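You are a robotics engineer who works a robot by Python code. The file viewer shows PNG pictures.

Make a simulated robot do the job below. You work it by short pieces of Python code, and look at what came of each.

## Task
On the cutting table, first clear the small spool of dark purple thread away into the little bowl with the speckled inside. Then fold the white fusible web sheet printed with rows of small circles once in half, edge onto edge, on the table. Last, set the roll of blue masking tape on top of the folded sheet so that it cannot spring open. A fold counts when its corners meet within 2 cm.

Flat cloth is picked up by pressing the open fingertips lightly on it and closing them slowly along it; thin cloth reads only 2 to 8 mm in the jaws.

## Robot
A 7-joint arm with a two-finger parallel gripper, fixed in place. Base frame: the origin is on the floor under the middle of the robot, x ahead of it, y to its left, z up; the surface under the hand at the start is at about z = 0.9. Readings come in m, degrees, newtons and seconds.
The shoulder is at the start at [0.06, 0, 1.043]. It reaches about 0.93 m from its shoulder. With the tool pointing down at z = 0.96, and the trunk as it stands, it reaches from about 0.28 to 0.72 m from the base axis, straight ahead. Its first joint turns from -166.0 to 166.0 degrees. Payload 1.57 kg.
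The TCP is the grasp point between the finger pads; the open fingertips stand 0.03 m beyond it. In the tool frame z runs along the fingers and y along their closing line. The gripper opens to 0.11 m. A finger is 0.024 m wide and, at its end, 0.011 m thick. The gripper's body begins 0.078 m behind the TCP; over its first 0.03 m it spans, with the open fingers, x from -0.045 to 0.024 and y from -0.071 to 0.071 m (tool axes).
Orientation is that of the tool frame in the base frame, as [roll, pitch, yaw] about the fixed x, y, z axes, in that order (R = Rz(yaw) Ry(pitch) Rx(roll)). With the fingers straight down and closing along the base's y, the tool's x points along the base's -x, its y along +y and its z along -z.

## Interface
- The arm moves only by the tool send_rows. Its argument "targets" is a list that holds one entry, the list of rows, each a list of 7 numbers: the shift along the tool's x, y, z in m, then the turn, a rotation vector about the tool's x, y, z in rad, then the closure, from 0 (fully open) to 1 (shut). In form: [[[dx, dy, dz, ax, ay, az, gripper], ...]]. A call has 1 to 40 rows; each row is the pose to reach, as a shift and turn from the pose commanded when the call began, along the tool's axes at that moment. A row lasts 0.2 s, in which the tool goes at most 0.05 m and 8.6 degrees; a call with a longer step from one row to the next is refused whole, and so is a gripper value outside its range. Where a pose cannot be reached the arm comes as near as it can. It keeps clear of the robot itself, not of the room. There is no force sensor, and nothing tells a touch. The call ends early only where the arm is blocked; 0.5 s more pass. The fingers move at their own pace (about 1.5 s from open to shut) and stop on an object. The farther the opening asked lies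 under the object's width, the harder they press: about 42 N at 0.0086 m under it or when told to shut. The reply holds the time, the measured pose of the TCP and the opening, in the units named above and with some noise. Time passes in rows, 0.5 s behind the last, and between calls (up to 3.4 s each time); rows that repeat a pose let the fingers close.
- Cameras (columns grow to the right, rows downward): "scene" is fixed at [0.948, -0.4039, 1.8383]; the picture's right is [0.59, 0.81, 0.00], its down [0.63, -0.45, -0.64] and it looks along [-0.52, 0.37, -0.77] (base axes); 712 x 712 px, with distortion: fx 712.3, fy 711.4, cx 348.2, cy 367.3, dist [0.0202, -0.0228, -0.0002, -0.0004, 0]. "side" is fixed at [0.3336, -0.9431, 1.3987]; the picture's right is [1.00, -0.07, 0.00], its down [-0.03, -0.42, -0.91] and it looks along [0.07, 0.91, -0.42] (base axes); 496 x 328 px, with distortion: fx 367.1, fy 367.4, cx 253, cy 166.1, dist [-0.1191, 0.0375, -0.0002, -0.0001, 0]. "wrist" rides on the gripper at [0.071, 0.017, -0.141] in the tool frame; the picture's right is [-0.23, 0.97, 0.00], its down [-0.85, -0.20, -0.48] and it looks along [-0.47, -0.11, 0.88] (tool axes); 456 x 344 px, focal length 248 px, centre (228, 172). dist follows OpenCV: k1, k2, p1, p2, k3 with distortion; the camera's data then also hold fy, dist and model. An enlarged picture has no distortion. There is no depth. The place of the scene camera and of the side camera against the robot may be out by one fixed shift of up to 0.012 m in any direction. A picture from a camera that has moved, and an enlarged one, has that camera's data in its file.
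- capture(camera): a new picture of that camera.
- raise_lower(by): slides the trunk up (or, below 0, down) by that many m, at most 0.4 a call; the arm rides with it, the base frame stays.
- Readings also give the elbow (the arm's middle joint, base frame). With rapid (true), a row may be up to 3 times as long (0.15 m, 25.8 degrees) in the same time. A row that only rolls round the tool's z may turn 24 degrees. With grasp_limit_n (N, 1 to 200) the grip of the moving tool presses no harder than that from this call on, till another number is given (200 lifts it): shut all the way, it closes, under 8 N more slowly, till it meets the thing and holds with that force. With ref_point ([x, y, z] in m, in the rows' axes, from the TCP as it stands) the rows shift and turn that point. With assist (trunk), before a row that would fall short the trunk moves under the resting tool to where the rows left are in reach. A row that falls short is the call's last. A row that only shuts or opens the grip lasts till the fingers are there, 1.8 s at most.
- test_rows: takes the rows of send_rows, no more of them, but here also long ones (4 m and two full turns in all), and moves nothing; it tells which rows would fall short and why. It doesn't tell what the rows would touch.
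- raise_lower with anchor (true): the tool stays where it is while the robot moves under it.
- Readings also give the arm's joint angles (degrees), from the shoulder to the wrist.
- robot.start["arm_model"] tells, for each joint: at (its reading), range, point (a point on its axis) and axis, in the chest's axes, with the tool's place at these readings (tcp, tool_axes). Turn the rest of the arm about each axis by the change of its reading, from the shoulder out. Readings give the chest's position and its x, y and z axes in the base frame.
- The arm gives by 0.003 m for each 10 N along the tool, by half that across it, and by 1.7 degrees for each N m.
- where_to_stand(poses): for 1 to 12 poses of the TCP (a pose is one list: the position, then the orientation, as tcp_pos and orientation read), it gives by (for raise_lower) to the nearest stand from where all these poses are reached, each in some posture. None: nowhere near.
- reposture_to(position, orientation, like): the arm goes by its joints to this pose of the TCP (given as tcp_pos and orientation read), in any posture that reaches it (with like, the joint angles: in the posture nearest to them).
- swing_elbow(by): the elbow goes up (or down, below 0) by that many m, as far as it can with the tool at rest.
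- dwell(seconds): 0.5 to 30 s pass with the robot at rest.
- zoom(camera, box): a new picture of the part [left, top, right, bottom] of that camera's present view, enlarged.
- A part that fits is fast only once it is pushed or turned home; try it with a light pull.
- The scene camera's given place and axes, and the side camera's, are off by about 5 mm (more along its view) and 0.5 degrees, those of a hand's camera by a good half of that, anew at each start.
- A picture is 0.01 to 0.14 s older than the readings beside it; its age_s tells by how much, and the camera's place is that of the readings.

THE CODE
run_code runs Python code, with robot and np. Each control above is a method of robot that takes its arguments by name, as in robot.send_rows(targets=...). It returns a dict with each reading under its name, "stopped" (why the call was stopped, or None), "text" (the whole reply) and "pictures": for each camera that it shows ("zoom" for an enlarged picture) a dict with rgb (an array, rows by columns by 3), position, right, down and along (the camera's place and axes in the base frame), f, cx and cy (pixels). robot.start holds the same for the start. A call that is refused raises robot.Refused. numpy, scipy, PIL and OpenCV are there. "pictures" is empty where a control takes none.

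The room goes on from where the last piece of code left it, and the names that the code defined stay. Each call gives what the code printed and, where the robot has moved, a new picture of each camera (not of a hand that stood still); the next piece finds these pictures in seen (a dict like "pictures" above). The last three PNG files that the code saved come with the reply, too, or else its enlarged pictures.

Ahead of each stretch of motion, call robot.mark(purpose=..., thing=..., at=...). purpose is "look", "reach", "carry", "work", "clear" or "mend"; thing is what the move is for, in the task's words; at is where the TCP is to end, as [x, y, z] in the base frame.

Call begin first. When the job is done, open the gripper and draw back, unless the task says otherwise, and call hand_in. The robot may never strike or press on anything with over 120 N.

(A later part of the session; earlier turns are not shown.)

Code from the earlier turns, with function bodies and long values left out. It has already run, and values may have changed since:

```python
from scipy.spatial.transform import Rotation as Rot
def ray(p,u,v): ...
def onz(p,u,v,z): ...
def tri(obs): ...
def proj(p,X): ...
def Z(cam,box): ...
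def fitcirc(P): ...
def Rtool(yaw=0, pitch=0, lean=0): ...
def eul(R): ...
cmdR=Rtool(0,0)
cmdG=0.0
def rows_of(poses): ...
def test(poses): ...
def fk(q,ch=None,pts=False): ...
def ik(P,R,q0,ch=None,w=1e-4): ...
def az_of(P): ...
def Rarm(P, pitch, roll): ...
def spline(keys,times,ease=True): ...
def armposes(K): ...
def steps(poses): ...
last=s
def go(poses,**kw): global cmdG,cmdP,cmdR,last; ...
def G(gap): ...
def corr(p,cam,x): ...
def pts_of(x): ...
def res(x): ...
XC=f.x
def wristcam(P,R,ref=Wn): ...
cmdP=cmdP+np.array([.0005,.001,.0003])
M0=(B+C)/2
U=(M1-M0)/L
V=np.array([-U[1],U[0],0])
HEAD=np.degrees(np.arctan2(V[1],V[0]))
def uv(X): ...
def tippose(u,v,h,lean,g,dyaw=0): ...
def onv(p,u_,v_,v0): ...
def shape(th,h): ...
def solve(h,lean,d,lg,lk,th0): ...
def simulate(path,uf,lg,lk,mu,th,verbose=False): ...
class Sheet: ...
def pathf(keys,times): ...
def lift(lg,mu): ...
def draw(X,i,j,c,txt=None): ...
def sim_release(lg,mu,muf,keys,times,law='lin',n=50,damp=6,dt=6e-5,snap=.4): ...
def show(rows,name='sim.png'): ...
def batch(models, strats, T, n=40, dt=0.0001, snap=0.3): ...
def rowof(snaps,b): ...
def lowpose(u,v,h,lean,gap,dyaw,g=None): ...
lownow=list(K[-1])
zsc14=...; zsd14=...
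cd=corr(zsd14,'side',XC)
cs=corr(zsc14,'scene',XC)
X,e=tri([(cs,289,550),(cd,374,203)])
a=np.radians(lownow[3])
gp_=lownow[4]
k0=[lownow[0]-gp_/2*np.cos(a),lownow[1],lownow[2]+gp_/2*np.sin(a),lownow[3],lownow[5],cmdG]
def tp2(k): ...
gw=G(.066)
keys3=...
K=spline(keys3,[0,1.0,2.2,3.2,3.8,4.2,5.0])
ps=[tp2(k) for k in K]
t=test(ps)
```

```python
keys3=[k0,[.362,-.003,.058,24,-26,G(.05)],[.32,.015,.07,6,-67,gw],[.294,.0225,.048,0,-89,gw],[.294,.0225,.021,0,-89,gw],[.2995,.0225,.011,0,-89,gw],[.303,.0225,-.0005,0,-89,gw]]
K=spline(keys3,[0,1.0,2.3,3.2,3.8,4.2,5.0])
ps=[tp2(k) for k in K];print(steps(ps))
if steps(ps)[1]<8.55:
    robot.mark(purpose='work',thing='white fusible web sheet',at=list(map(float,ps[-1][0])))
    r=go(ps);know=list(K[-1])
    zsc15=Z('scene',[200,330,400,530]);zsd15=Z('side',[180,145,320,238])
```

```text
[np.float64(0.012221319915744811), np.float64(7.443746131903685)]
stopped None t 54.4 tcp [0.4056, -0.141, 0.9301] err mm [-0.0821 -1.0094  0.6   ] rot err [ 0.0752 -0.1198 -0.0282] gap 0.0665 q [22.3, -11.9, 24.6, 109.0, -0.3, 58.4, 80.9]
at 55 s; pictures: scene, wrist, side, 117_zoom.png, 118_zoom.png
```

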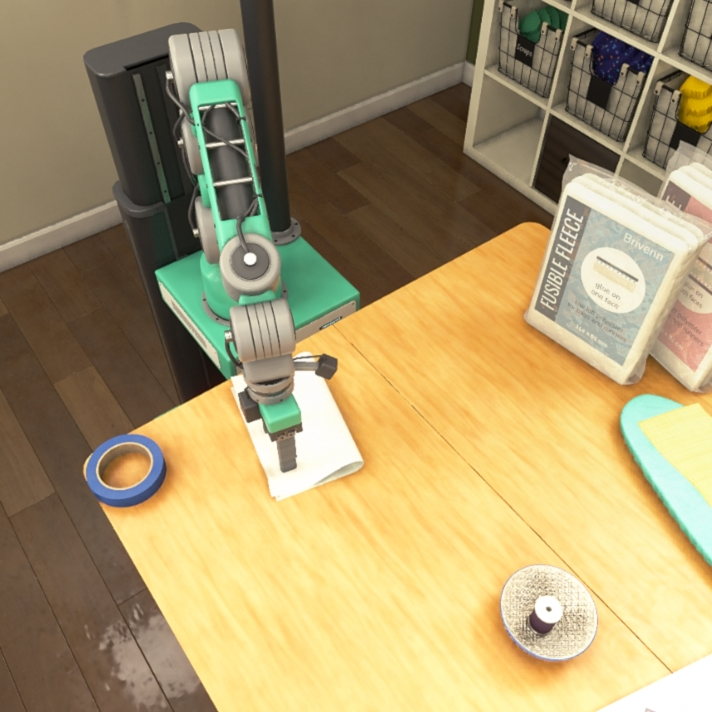

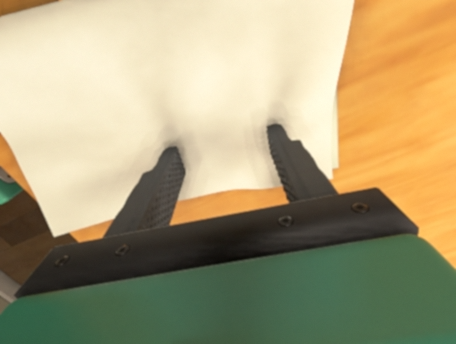

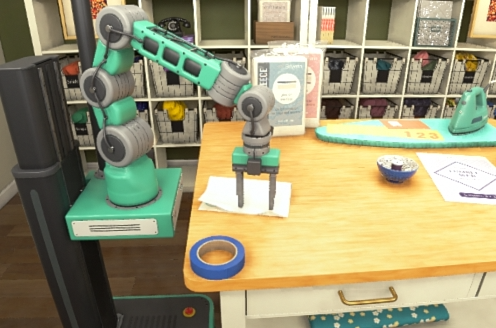

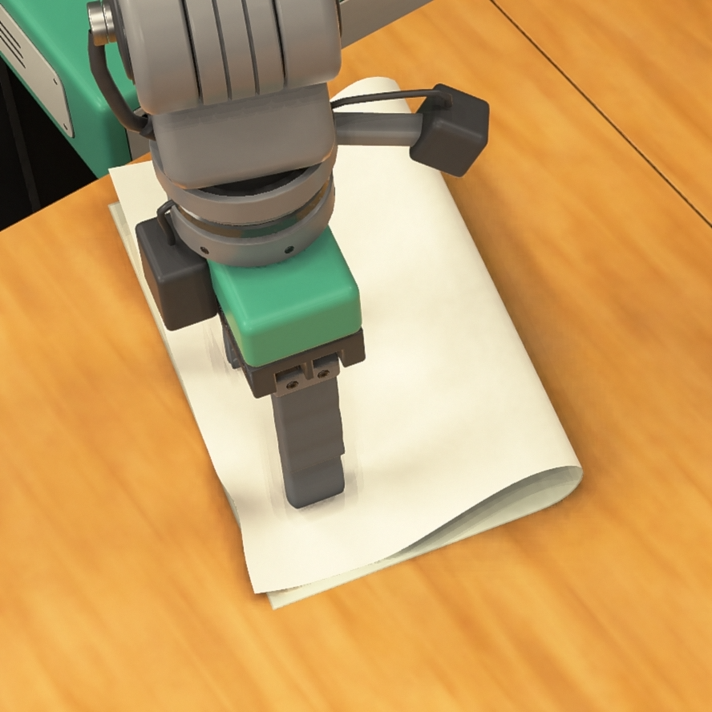

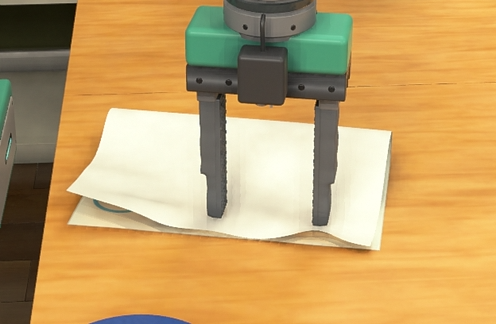

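```python
cd=corr(zsd15,'side',XC);cs=corr(zsc15,'scene',XC)
print('A',uv(onz(cs,108,206,.9002)),uv(onz(cd,68.5,223.5,.9002)),'D',uv(onz(cs,274,609,.9002)))
X,e=tri([(cs,108,168),(cd,66,190)]);print('B',uv(X),e)
X,e=tri([(cs,253,594),(cd,371,246)]);print('C',uv(X),e)
print(fk(np.array(last['joint angles']))[0]-cmdP)
zsd15b=Z('side',[192,170,262,216]);zsd15c=Z('side',[240,185,302,226]);zw15=Z('wrist',[0,60,240,260])
```

```text
A [ 0.3412 -0.1205  0.0002] [ 0.3401 -0.1206  0.0002] D [0.3369 0.1077 0.0002]
B [ 0.3376 -0.1212  0.0267] [0.0004, 0.0004]
C [0.3434 0.1016 0.0068] [0.0001, 0.0001]
[-0.0008 -0.0011  0.0049]
at 55 s; pictures: 120_zoom.png, 121_zoom.png, 122_zoom.png
```

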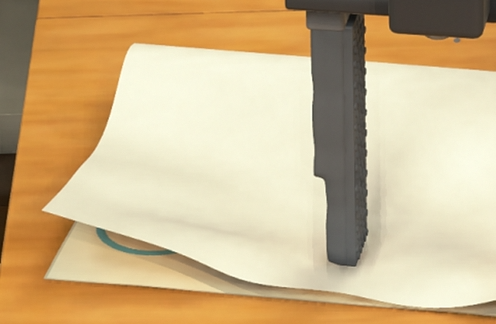

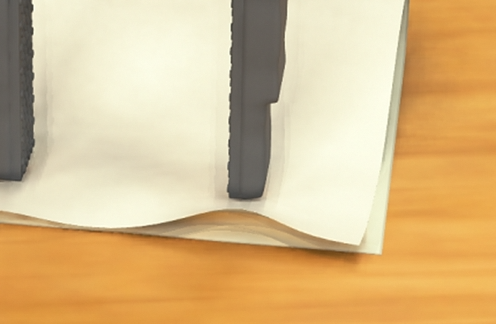

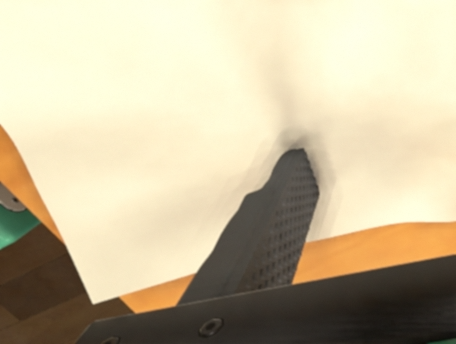

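```python
K=spline([know,[.297,.0225,.018,0,-89,gw],[.295,.0225,.048,0,-89,gw]],[0,.8,1.4])
ps=[tp2(k) for k in K]
robot.mark(purpose='clear',thing='white fusible web sheet',at=list(map(float,ps[-1][0])))
r=go(ps);know=list(K[-1])
zsc16=Z('scene',[200,330,400,530]);zsd16=Z('side',[180,145,320,238])
```

```text
stopped None t 56.3 tcp [0.406, -0.1329, 0.9785] err mm [-1.6001 -0.6761  0.5   ] rot err [-0.0223 -0.0975 -0.0282] gap 0.0665 q [21.0, -14.0, 21.3, 107.1, -0.4, 65.6, 82.2]
at 56 s; pictures: scene, wrist, side, 124_zoom.png, 125_zoom.png
```

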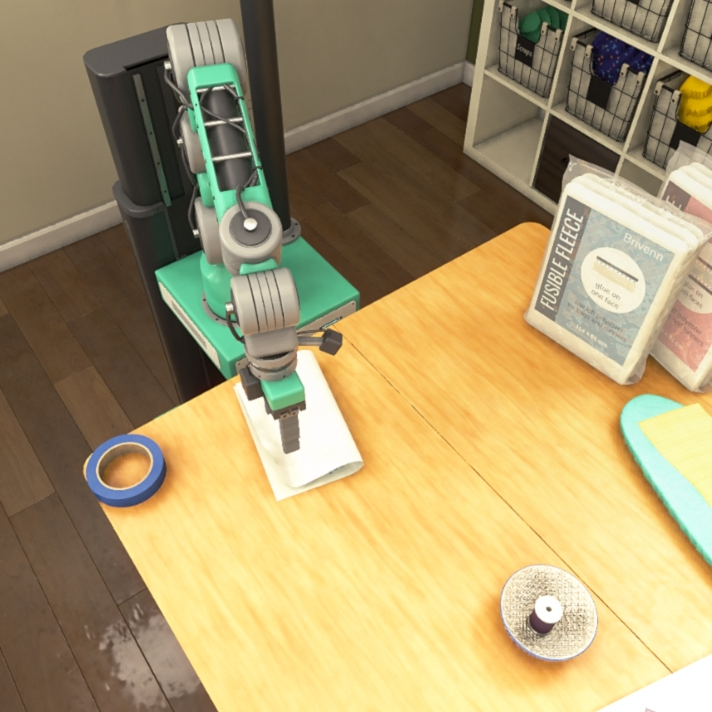

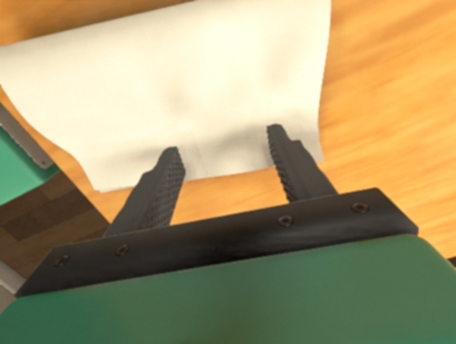

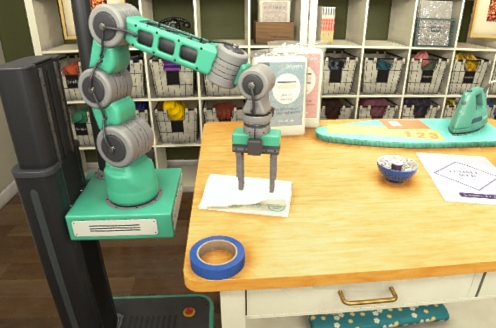

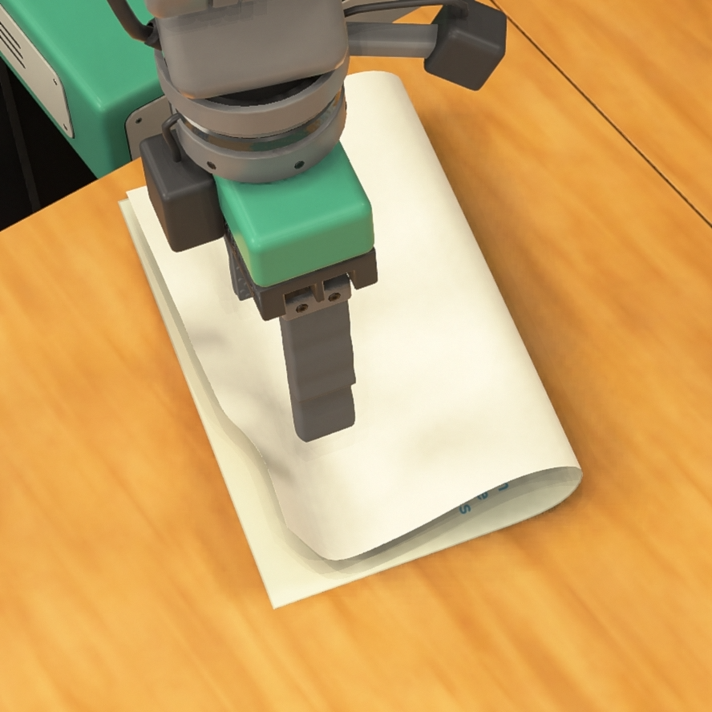

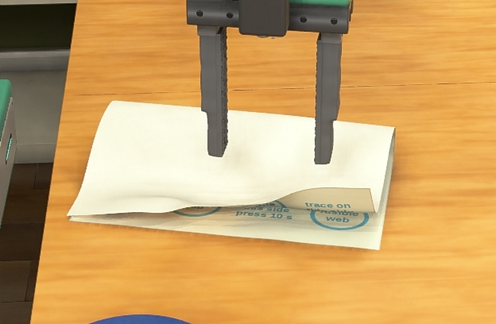

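```python
cd=corr(zsd16,'side',XC);cs=corr(zsc16,'scene',XC)
print('A',uv(onz(cs,118,202,.9002)),uv(onz(cd,70,219,.9002)),'D',uv(onz(cs,274,608,.9002)),uv(onz(cd,379.5,250,.9002)))
X,e=tri([(cs,126,191),(cd,67,215)]);print('B',uv(X),e)
X,e=tri([(cs,287,526),(cd,370,189)]);print('C',uv(X),e)
X,e=tri([(cs,328,559),(cd,375.5,212)]);print('C crease',uv(X),e)
for q_ in [(582,472),(560,467),(520,473),(450,508),(400,536),(360,555),(340,560),(325,557),(305,544),(287,526)]: print(q_,onv(cs,*q_,.101))
zsc16b=Z('scene',[255,440,335,520]);zsd16b=Z('side',[248,180,304,217]);zw16=Z('wrist',[220,70,360,190])
```

```text
A [ 0.3362 -0.121   0.0002] [ 0.3338 -0.1214  0.0002] D [0.3368 0.1073 0.0002] [0.3373 0.1074 0.0002]
B [ 0.3311 -0.1245  0.0018] [0.0001, 0.0001]
C [0.3245 0.0976 0.042 ] [0.0005, 0.0005]
C crease [0.3103 0.1019 0.0147] [0.0003, 0.0003]
(582, 472) [0.1961 0.101  0.0103]
(560, 467) [0.2064 0.101  0.0206]
(520, 473) [0.2245 0.101  0.027 ]
(450, 508) [0.256  0.101  0.0188]
(400, 536) [0.2785 0.101  0.0106]
(360, 555) [0.2964 0.101  0.0067]
(340, 560) [0.3051 0.101  0.0084]
(325, 557) [0.3113 0.101  0.015 ]
(305, 544) [0.3189 0.101  0.0305]
(287, 526) [0.3252 0.101  0.0489]
at 56 s; pictures: 127_zoom.png, 128_zoom.png, 129_zoom.png
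```

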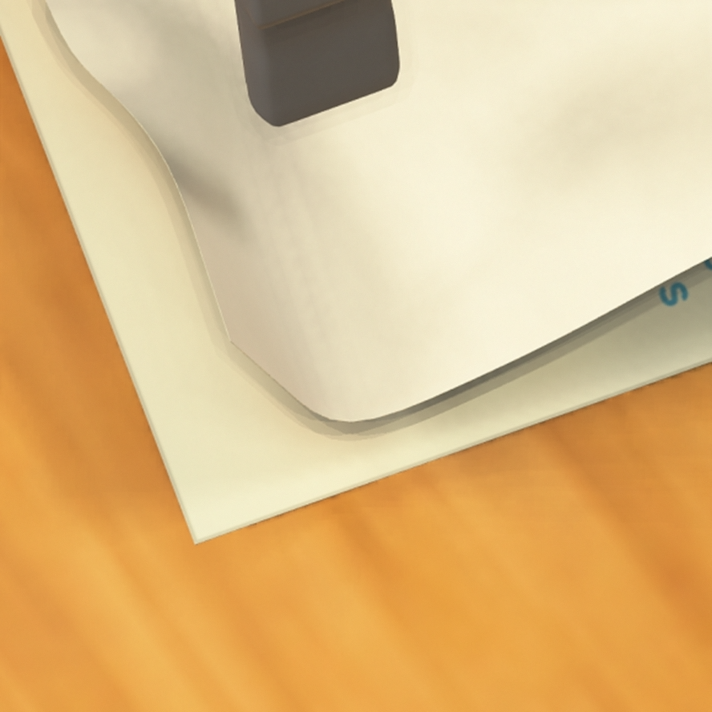

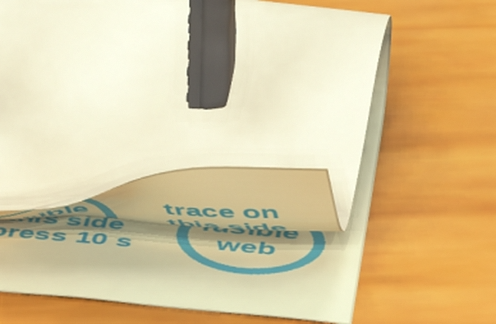

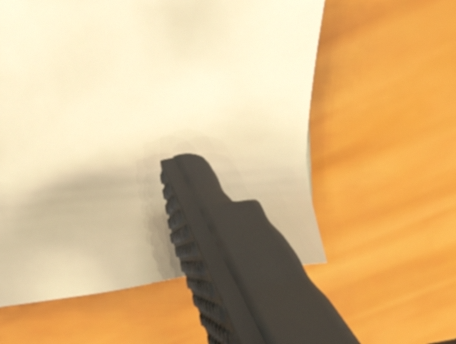

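```python
gn=G(.024)
keys4=[know,[.297,.07,.052,0,-89,gn],[.3005,.076,.023,0,-89,gn],[.3055,.076,.012,0,-89,gn],[.3085,.076,-.0025,0,-89,gn]]
K=spline(keys4,[0,1.0,1.6,2.0,2.8])
ps=[tp2(k) for k in K];print(steps(ps))
robot.mark(purpose='work',thing='white fusible web sheet',at=list(map(float,ps[-1][0])))
r=go(ps);know=list(K[-1])
zsc17=Z('scene',[200,330,400,530]);zsd17=Z('side',[180,145,320,238])
```

```text
[np.float64(0.013367742067885052), 0]
stopped None t 59.2 tcp [0.4576, -0.158, 0.9317] err mm [1.2969 0.1569 4.2   ] rot err [-0.0223 -0.0975 -0.0282] gap 0.0241 q [21.7, -1.8, 23.5, 98.3, 0.0, 59.9, 81.2]
at 59 s; pictures: scene, wrist, side, 131_zoom.png, 132_zoom.png
```

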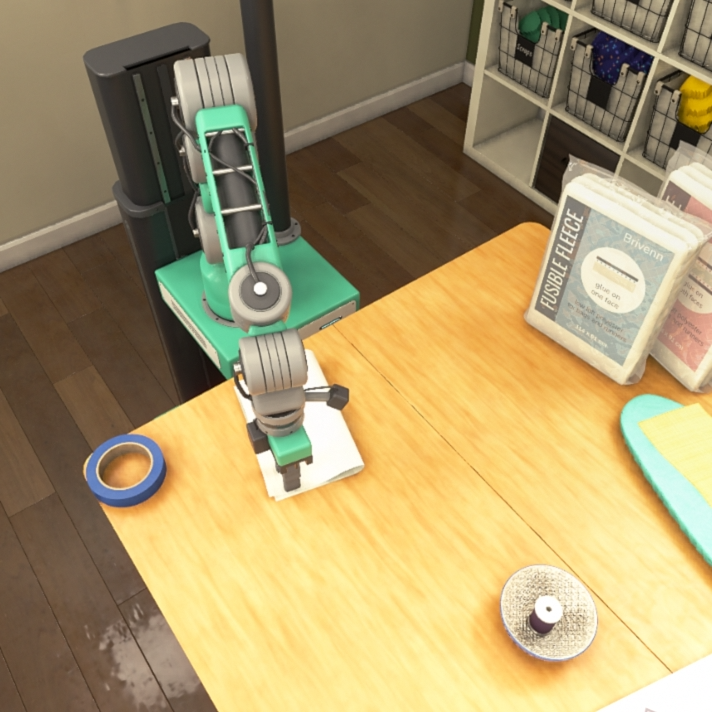

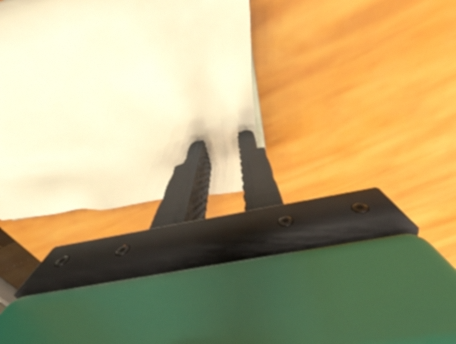

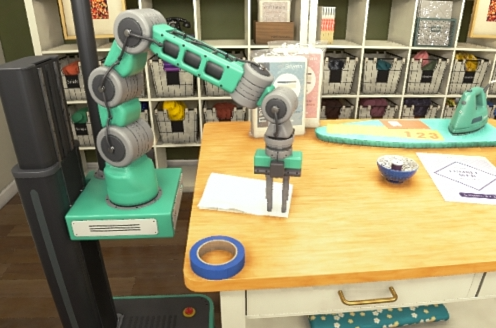

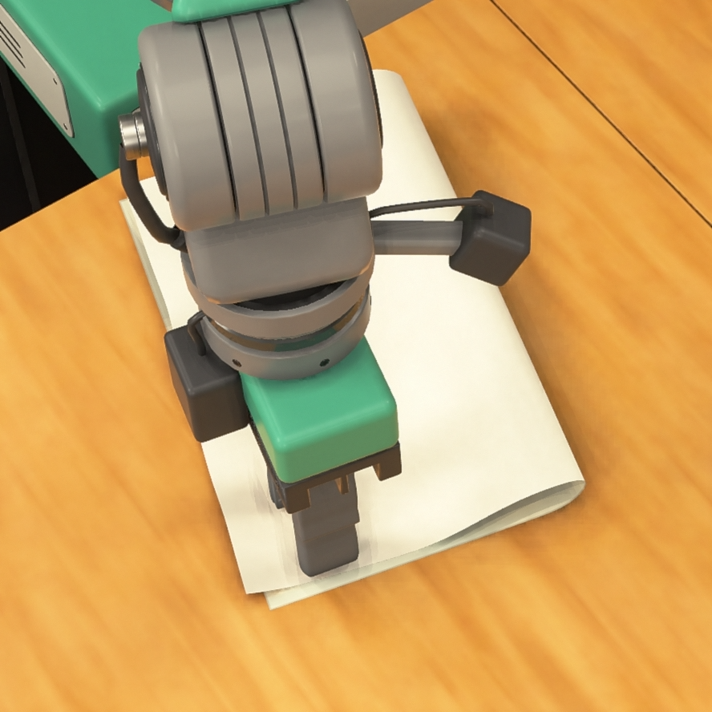

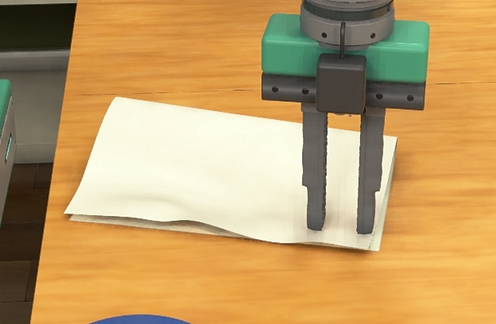

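```python
cd=corr(zsd17,'side',XC);cs=corr(zsc17,'scene',XC)
print('A',uv(onz(cs,119,201,.9002)),uv(onz(cd,70,219,.9002)),'D',uv(onz(cs,270,609,.9002)),uv(onz(cd,379.5,251,.9002)))
print('B',uv(onz(cd,64,213,.903)))
X,e=tri([(cs,247,594),(cd,370,250)]);print('C',uv(X),e)
K=spline([know,[.305,.076,.018,0,-89,gn],[.306,.074,.06,0,-89,gn]],[0,.8,1.4])
ps=[tp2(k) for k in K]
robot.mark(purpose='clear',thing='white fusible web sheet',at=list(map(float,ps[-1][0])))
r=go(ps);know=list(K[-1])
zsc18=Z('scene',[200,330,400,530]);zsd18=Z('side',[180,145,320,238])
```

```text
A [ 0.3356 -0.1213  0.0002] [ 0.3338 -0.1214  0.0002] D [0.3384 0.1071 0.0002] [0.3385 0.1075 0.0002]
B [ 0.3308 -0.1267  0.003 ]
C [0.3457 0.1006 0.0054] [0.0007, 0.0007]
stopped None t 61.2 tcp [0.4552, -0.1554, 0.9909] err mm [ 0.2392 -0.1497  0.9   ] rot err [-0.0446 -0.195  -0.0282] gap 0.0241 q [21.5, -4.4, 19.9, 96.2, 0.0, 68.1, 81.4]
at 61 s; pictures: scene, wrist, side, 135_zoom.png, 136_zoom.png
```

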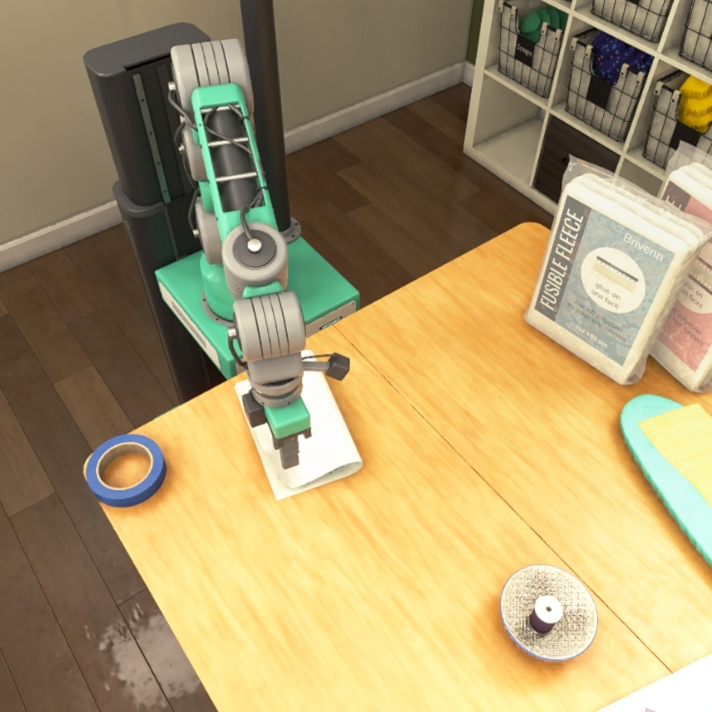

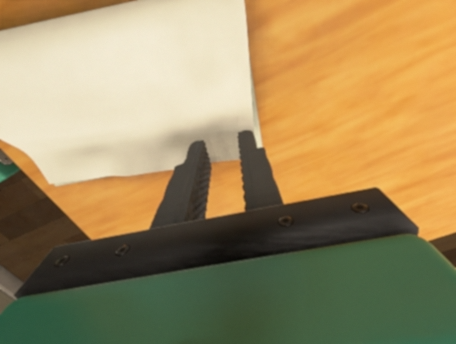

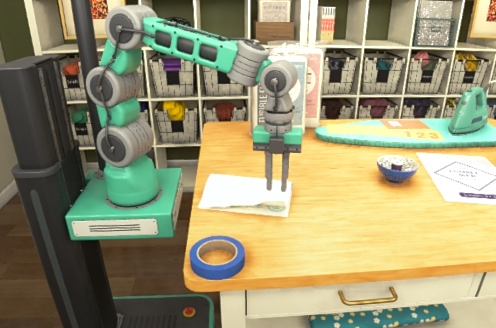

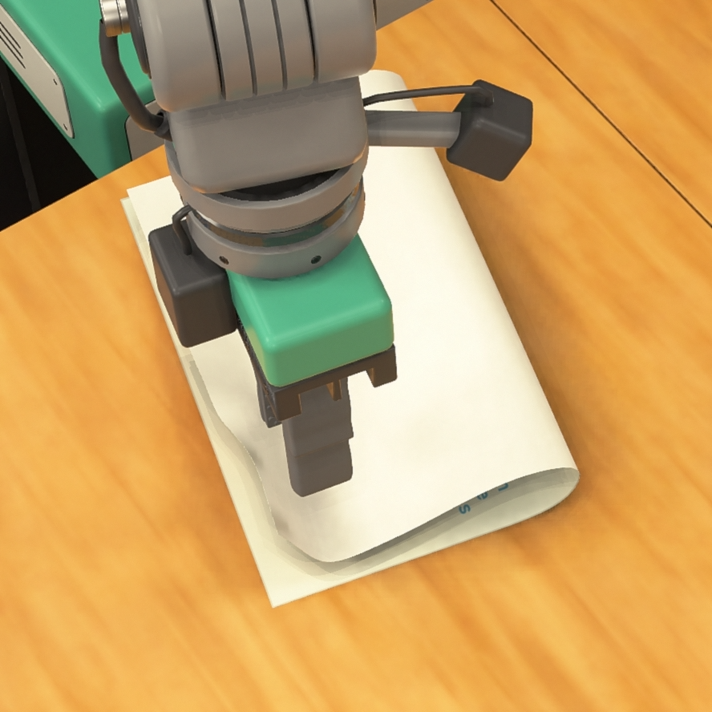

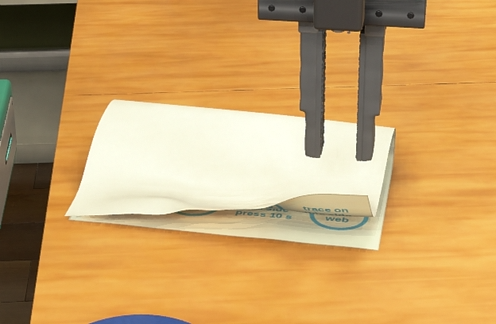

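```python
cd=corr(zsd18,'side',XC);cs=corr(zsc18,'scene',XC)
print('A',uv(onz(cs,120,200,.9002)),'D',uv(onz(cs,273,607,.9002)))
X,e=tri([(cs,127,189),(cd,65,215)]);print('B',uv(X),e)
X,e=tri([(cs,280,537),(cd,369,196)]);print('C',uv(X),e)
Rv=cmdR;Yt=Rv.apply([0,1,0]);print(Yt)
tc=np.array([.309,-.349,0]);Vd=Yt*np.sign(Yt@V)
gp=tc-.0475*Vd;gp[2]=.938
pre=gp+[0,0,.04];gt=G(.046)
K=spline([[*cmdP,cmdG],[.36,-.247,1.0,gt],[*pre,gt]],[0,1.0,2.0])
ps=[(k[:3],Rv,k[3]) for k in K];print(steps(ps));t=test(ps+[(gp,Rv,gt)])
if 'every row' in t['text']:
    robot.mark(purpose='reach',thing='roll of blue masking tape',at=list(map(float,gp)))
    r=go(ps)
    zw19=Z('wrist',[130,40,390,236]);zsc19=Z('scene',[200,330,400,530])
```

```text
A [ 0.335  -0.1217  0.0002] D [0.337  0.1067 0.0002]
B [ 0.3302 -0.1262  0.001 ] [0.0001, 0.0001]
C [0.328  0.098  0.0378] [0.0003, 0.0003]
[ 0.9749 -0.2228  0.    ]
[np.float64(0.035655441360461504), 0]
every row is in reach
stopped None t 63.7 tcp [0.2622, -0.339, 0.9782] err mm [-0.4936 -0.5816  0.2   ] rot err [0.2172 0.0533 0.172 ] gap 0.0466 q [59.1, -9.5, 21.3, 102.4, 0.1, 66.0, 43.6]
at 64 s; pictures: scene, wrist, side, 140_zoom.png, 141_zoom.png
```

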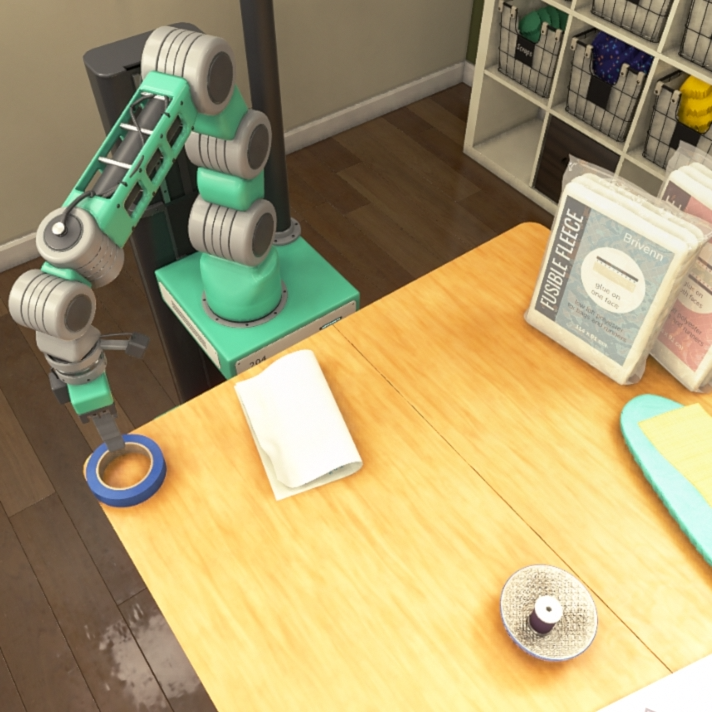

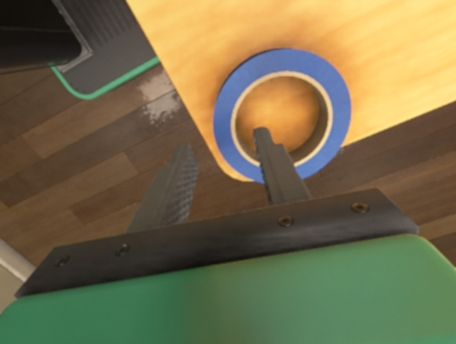

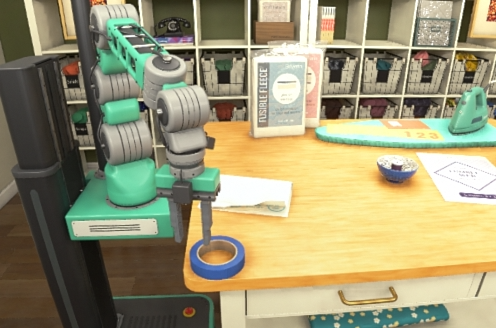

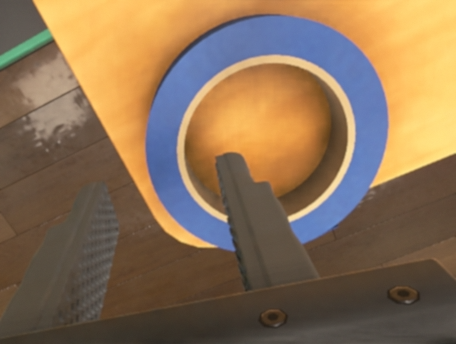

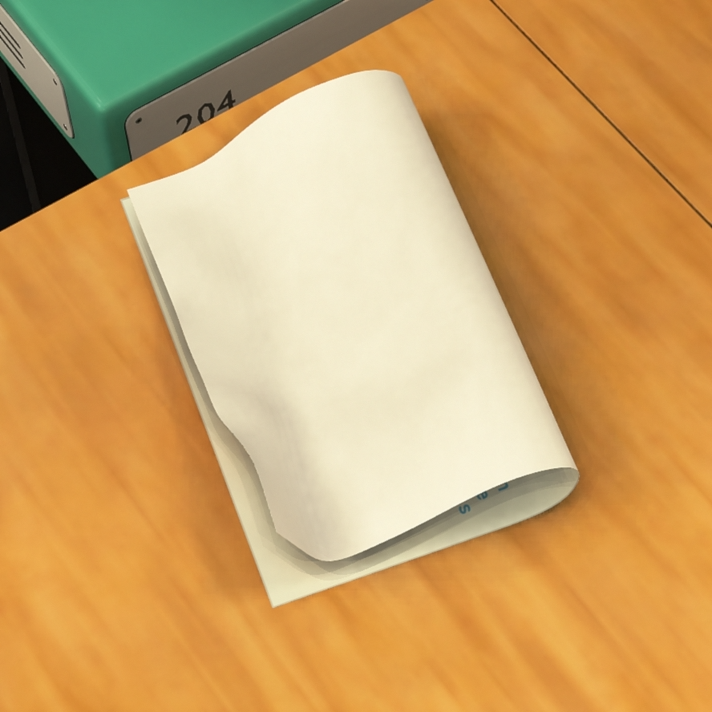

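```python
cw=corr(zw19,'wrist',XC)
c_,r_,e_=fitcirc([onz(cw,*q_,.924) for q_ in [(146,150),(388,118),(280,15),(180,62),(350,43),(365,197),(160,205),(205,243)]]);print(c_,r_,e_)
c2_,r2_,e2_=fitcirc([onz(cw,*q_,.924) for q_ in [(185,148),(348,125),(275,63),(310,207),(205,203),(215,83)]]);print(c2_,r2_,e2_)
tc=np.r_[(c_+c2_+np.array([.309,-.349]))/3,0]
gp=tc-.0465*Vd;gp[2]=.937;print(gp,gp-cmdP)
if np.linalg.norm((gp-cmdP)[:2])<.008:
    K=spline([[*cmdP],[*gp]],[0,1.0])
    ps=[(k,Rv,gt) for k in K]+[(gp,Rv,1.0)]
    robot.mark(purpose='reach',thing='roll of blue masking tape',at=list(map(float,gp)))
    r=go(ps)
    zw20=Z('wrist',[150,40,410,236]);zsd20=Z('side',[165,205,265,285])
```

```text
[ 0.3096 -0.3477] 0.05672008163461643 0.00046213816590060474
[ 0.3099 -0.3473] 0.03868567240827914 0.0004563709981364036
[ 0.2642 -0.3377  0.937 ] [ 0.0015  0.0008 -0.041 ]
stopped None t 66.1 tcp [0.2647, -0.3376, 0.9376] err mm [0.5471 0.053  0.6   ] rot err [0.1197 0.0754 0.1719] gap 0.0187 q [58.7, -8.1, 24.0, 104.2, 0.2, 60.0, 43.9]
at 66 s; pictures: scene, wrist, side, 144_zoom.png, 145_zoom.png
```

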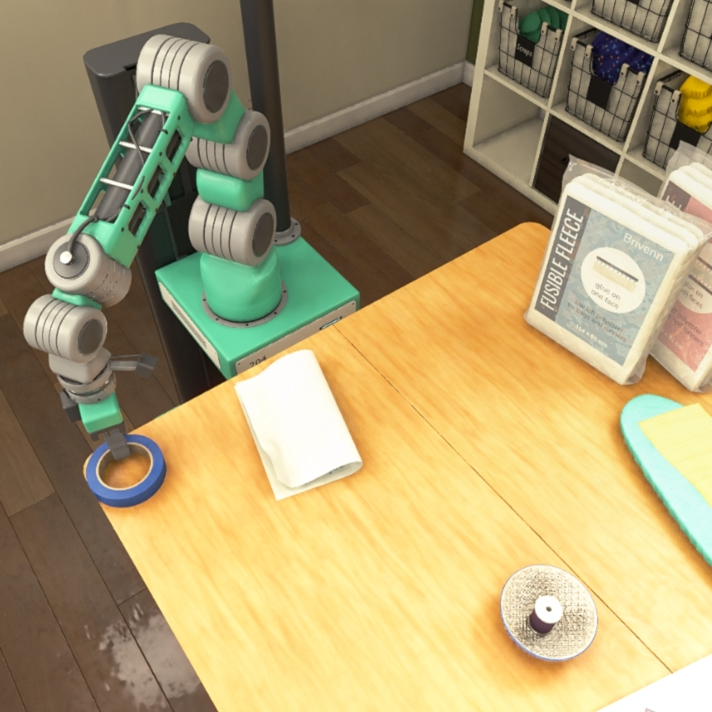

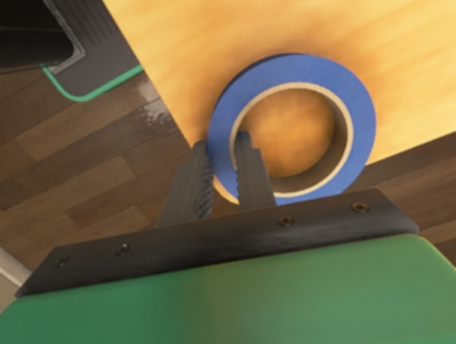

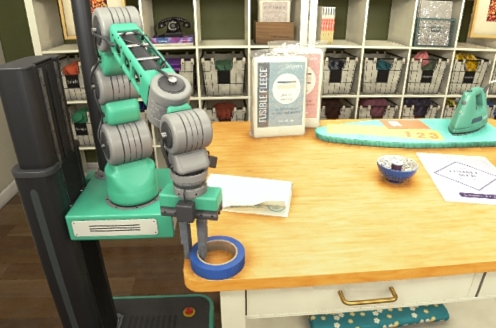

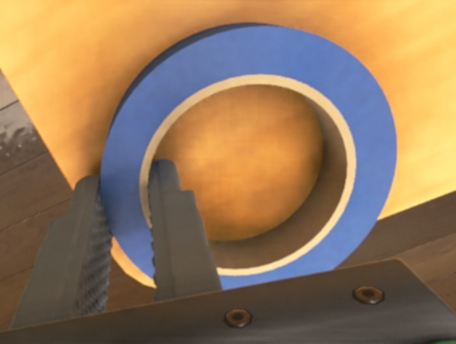

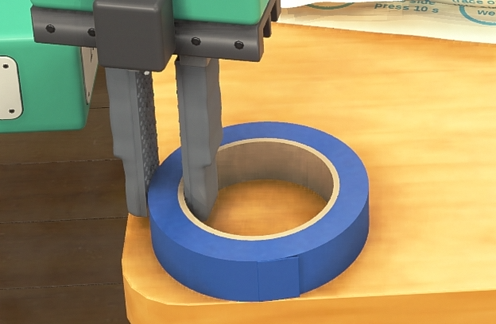

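```python
def tapeP(u,v,h):
    P=M0+u*U+v*V-.0465*Vd;P[2]=.937+h;return P
hov=tapeP(.286,.041,.048)
K=spline([[*cmdP],[*(cmdP+[.006,.012,.03])],[.322,-.22,1.002],[*(hov+[-.002,-.004,.01])],[*hov]],[0,.8,1.8,2.8,3.2])
ps=[(k,Rv,1.0) for k in K];print(steps(ps))
robot.mark(purpose='carry',thing='roll of blue masking tape',at=list(map(float,tapeP(.284,.041,.003))))
r=go(ps)
zsc21=Z('scene',[200,330,400,530]);zsd21=Z('side',[180,145,320,238])
```

```text
[np.float64(0.029894277501165602), 0]
stopped None t 69.7 tcp [0.3827, -0.1178, 0.9858] err mm [ 0.3132 -0.237   0.8   ] rot err [-0.0752  0.1198 -0.0282] gap 0.0186 q [20.0, -19.5, 21.3, 111.7, 0.0, 66.7, 82.9]
at 70 s; pictures: scene, wrist, side, 148_zoom.png, 149_zoom.png
```

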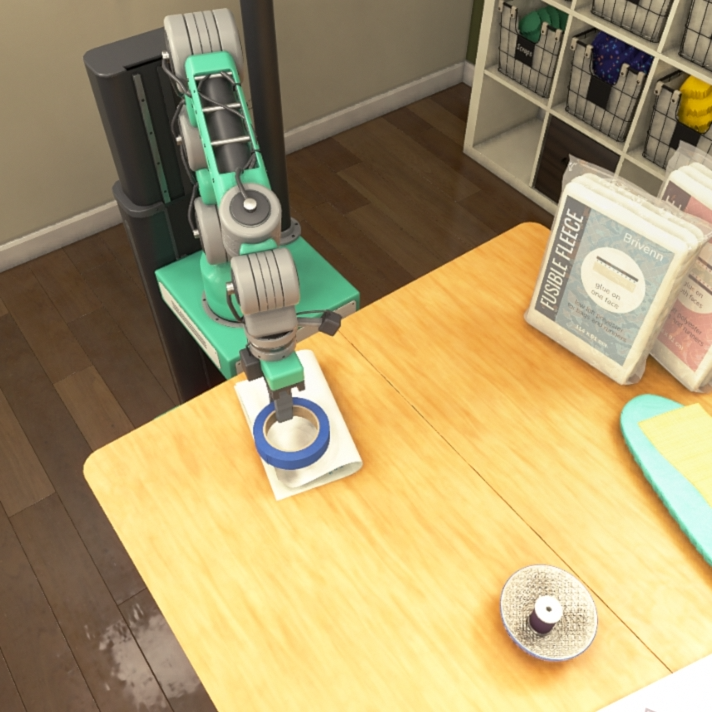

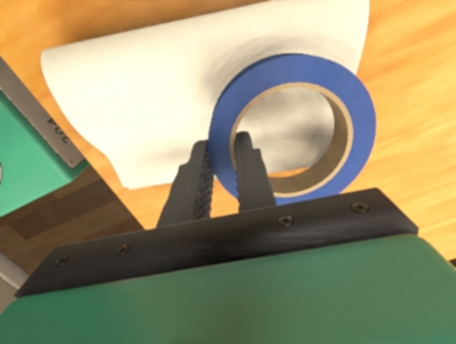

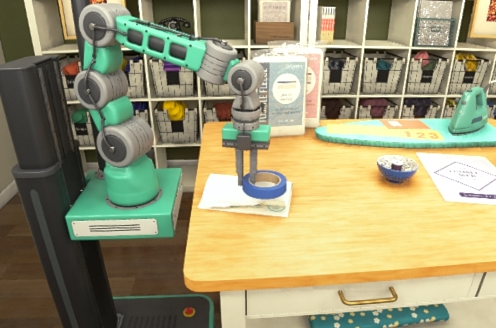

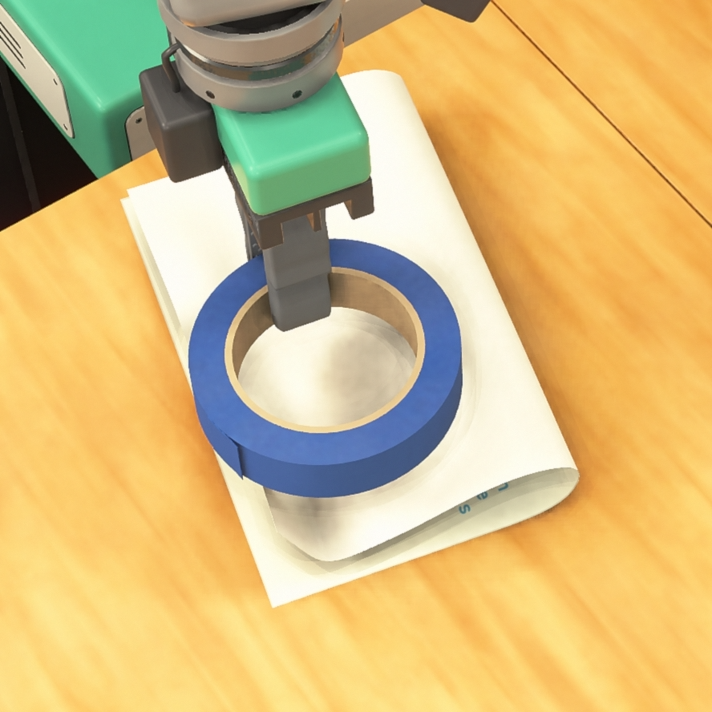

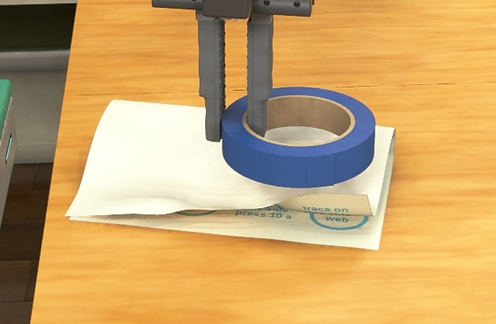

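```python
K=spline([[*cmdP],[*tapeP(.287,.042,.024)],[*tapeP(.286,.043,.008)]],[0,.8,1.6])
ps=[(k,Rv,1.0) for k in K]
robot.mark(purpose='carry',thing='roll of blue masking tape',at=list(map(float,tapeP(.286,.043,.002))))
r=go(ps)
zsc22=Z('scene',[200,330,400,530]);zsd22=Z('side',[180,145,320,238])
```

```text
stopped None t 71.4 tcp [0.3831, -0.119, 0.9461] err mm [-1.2285 -0.9575  1.1   ] rot err [-0.1198 -0.0752 -0.0281] gap 0.0186 q [19.9, -18.2, 24.1, 113.7, 0.2, 60.3, 82.8]
at 72 s; pictures: scene, wrist, side, 152_zoom.png, 153_zoom.png
```

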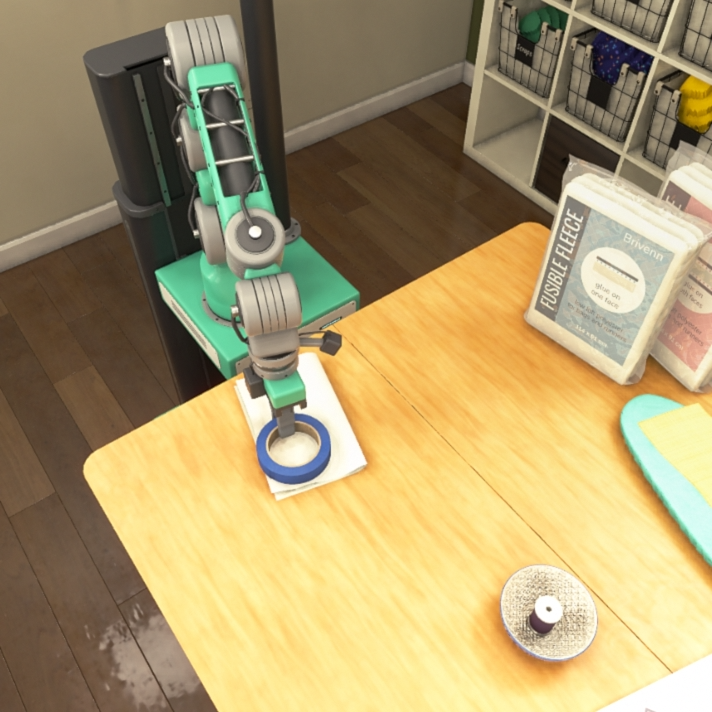

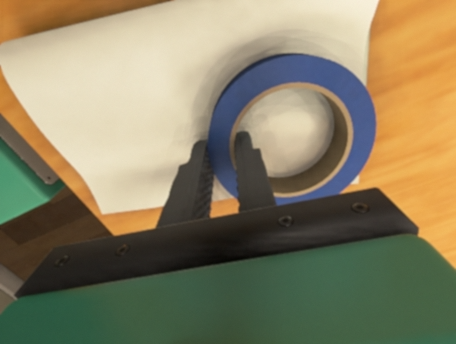

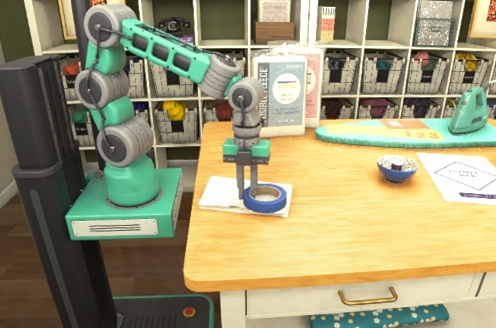

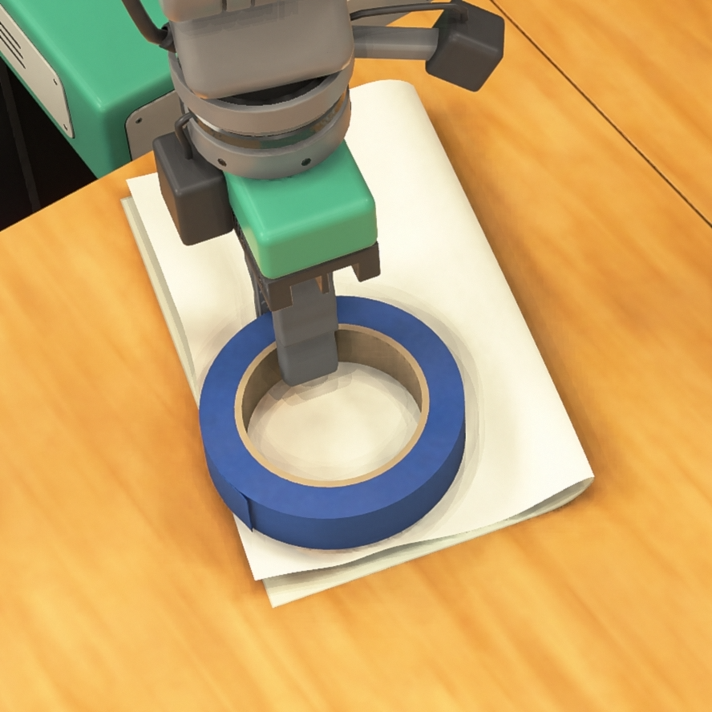

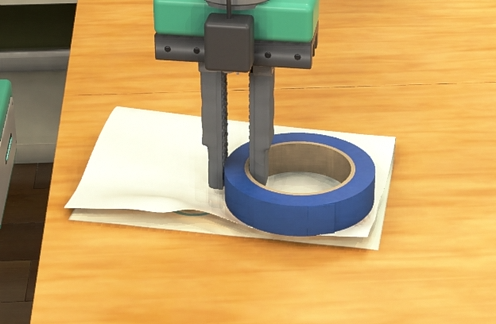

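```python
cd=corr(zsd22,'side',XC);cs=corr(zsc22,'scene',XC)
A_=onz(cs,120,200,.9002);D_=onz(cs,273,607,.9002)
B_,e1=tri([(cs,126,179),(cd,64,208)]);C_,e2=tri([(cs,255,580),(cd,368,237)])
print(uv(A_),uv(B_),e1,np.linalg.norm(A_-B_));print(uv(D_),uv(C_),e2,np.linalg.norm(C_-D_))
```

```text
[ 0.335  -0.1217  0.0002] [ 0.3297 -0.127   0.0068] [0.0002, 0.0002] 0.010023086732564506
[0.337  0.1067 0.0002] [0.3412 0.099  0.0126] [0.0001, 0.0001] 0.01517209710919429
at 72 s; pictures: none, as the robot has not moved
```

```python
K=spline([[*cmdP],[*tapeP(.286,.0435,.001)]],[0,.8])
robot.mark(purpose='carry',thing='roll of blue masking tape',at=list(map(float,K[-1])))
r=go([(k,Rv,1.0) for k in K])
robot.mark(purpose='clear',thing='roll of blue masking tape',at=list(map(float,K[-1])))
r=go([(cmdP,Rv,G(.038))])
zsc23=Z('scene',[200,330,400,530]);zsd23=Z('side',[180,145,320,238])
```

```text
stopped None t 72.6 tcp [0.3843, -0.1181, 0.9399] err mm [-0.5139  0.0623  1.9   ] rot err [-0.1421 -0.1727 -0.028 ] gap 0.0186 q [19.9, -17.9, 24.6, 113.9, 0.2, 59.2, 82.8]
stopped None t 73.4 tcp [0.3842, -0.1173, 0.9382] err mm [-0.6139  0.8623  0.2   ] rot err [-0.1421 -0.1727 -0.028 ] gap 0.0375 q [19.8, -17.8, 24.7, 113.9, 0.2, 59.0, 82.8]
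at 74 s; pictures: scene, wrist, side, 157_zoom.png, 158_zoom.png
```

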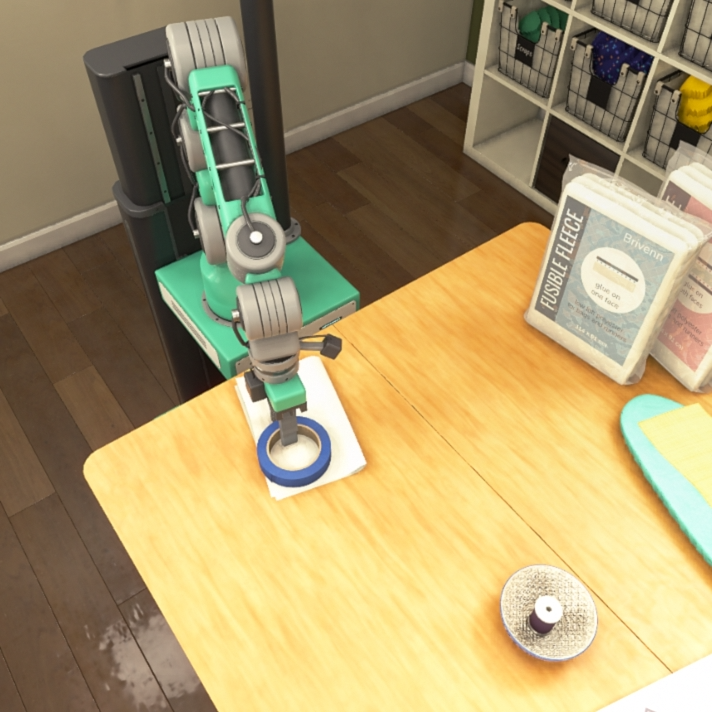

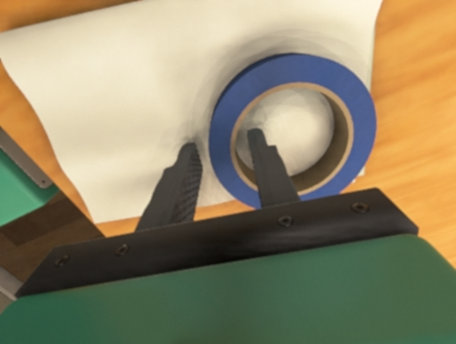

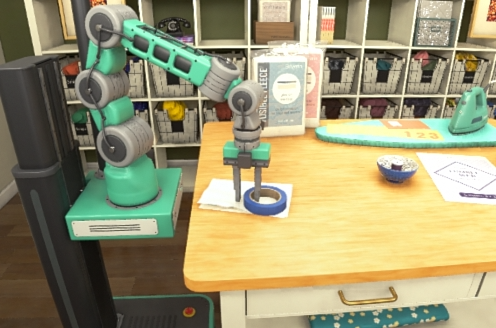

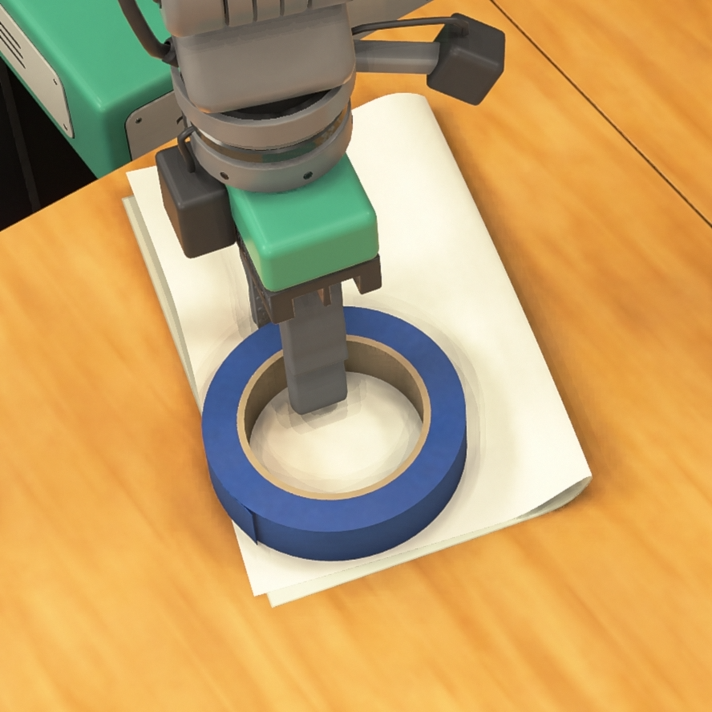

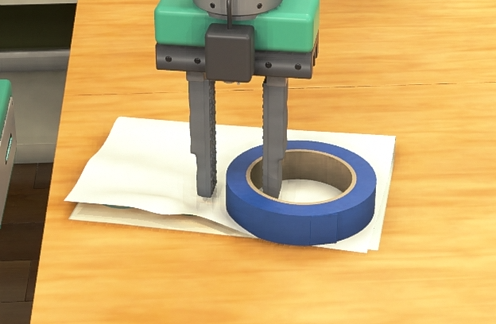

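```python
cd=corr(zsd23,'side',XC);cs=corr(zsc23,'scene',XC)
A_=onz(cs,121,198,.9002);D_=onz(cs,273,607,.9002)
B_,e1=tri([(cs,126,172),(cd,63,200)]);C_,e2=tri([(cs,253,596),(cd,367,252)])
print(uv(A_),uv(B_),e1,np.linalg.norm(A_-B_));print(uv(D_),uv(C_),e2,np.linalg.norm(C_-D_))
end=cmdP+np.array([.01,.05,.15])
K=spline([[*cmdP,cmdG],[*(cmdP+[0,0,.05]),cmdG],[*end,0]],[0,.8,2.2])
ps=[(k[:3],Rv,k[3]) for k in K];t=test(ps)
if 'every row' in t['text']:
    robot.mark(purpose='clear',thing='roll of blue masking tape',at=list(map(float,end)))
    r=go(ps)
    zsc24=Z('scene',[200,330,400,530]);zsd24=Z('side',[180,145,320,238])
```

```text
[ 0.3343 -0.1227  0.0002] [ 0.329  -0.1271  0.0127] [0.0004, 0.0004] 0.01429021086226224
[0.337  0.1067 0.0002] [0.3431 0.0991 0.0012] [0.0002, 0.0002] 0.009778129062931702
every row is in reach
stopped None t 76.1 tcp [0.3955, -0.0677, 1.0879] err mm [ 0.6861  0.4623 -0.1   ] rot err [-0.1725  0.1422 -0.1283] gap 0.1095 q [11.1, -19.6, 14.5, 103.0, 1.3, 82.2, 90.5]
at 76 s; pictures: scene, wrist, side, 162_zoom.png, 163_zoom.png
```

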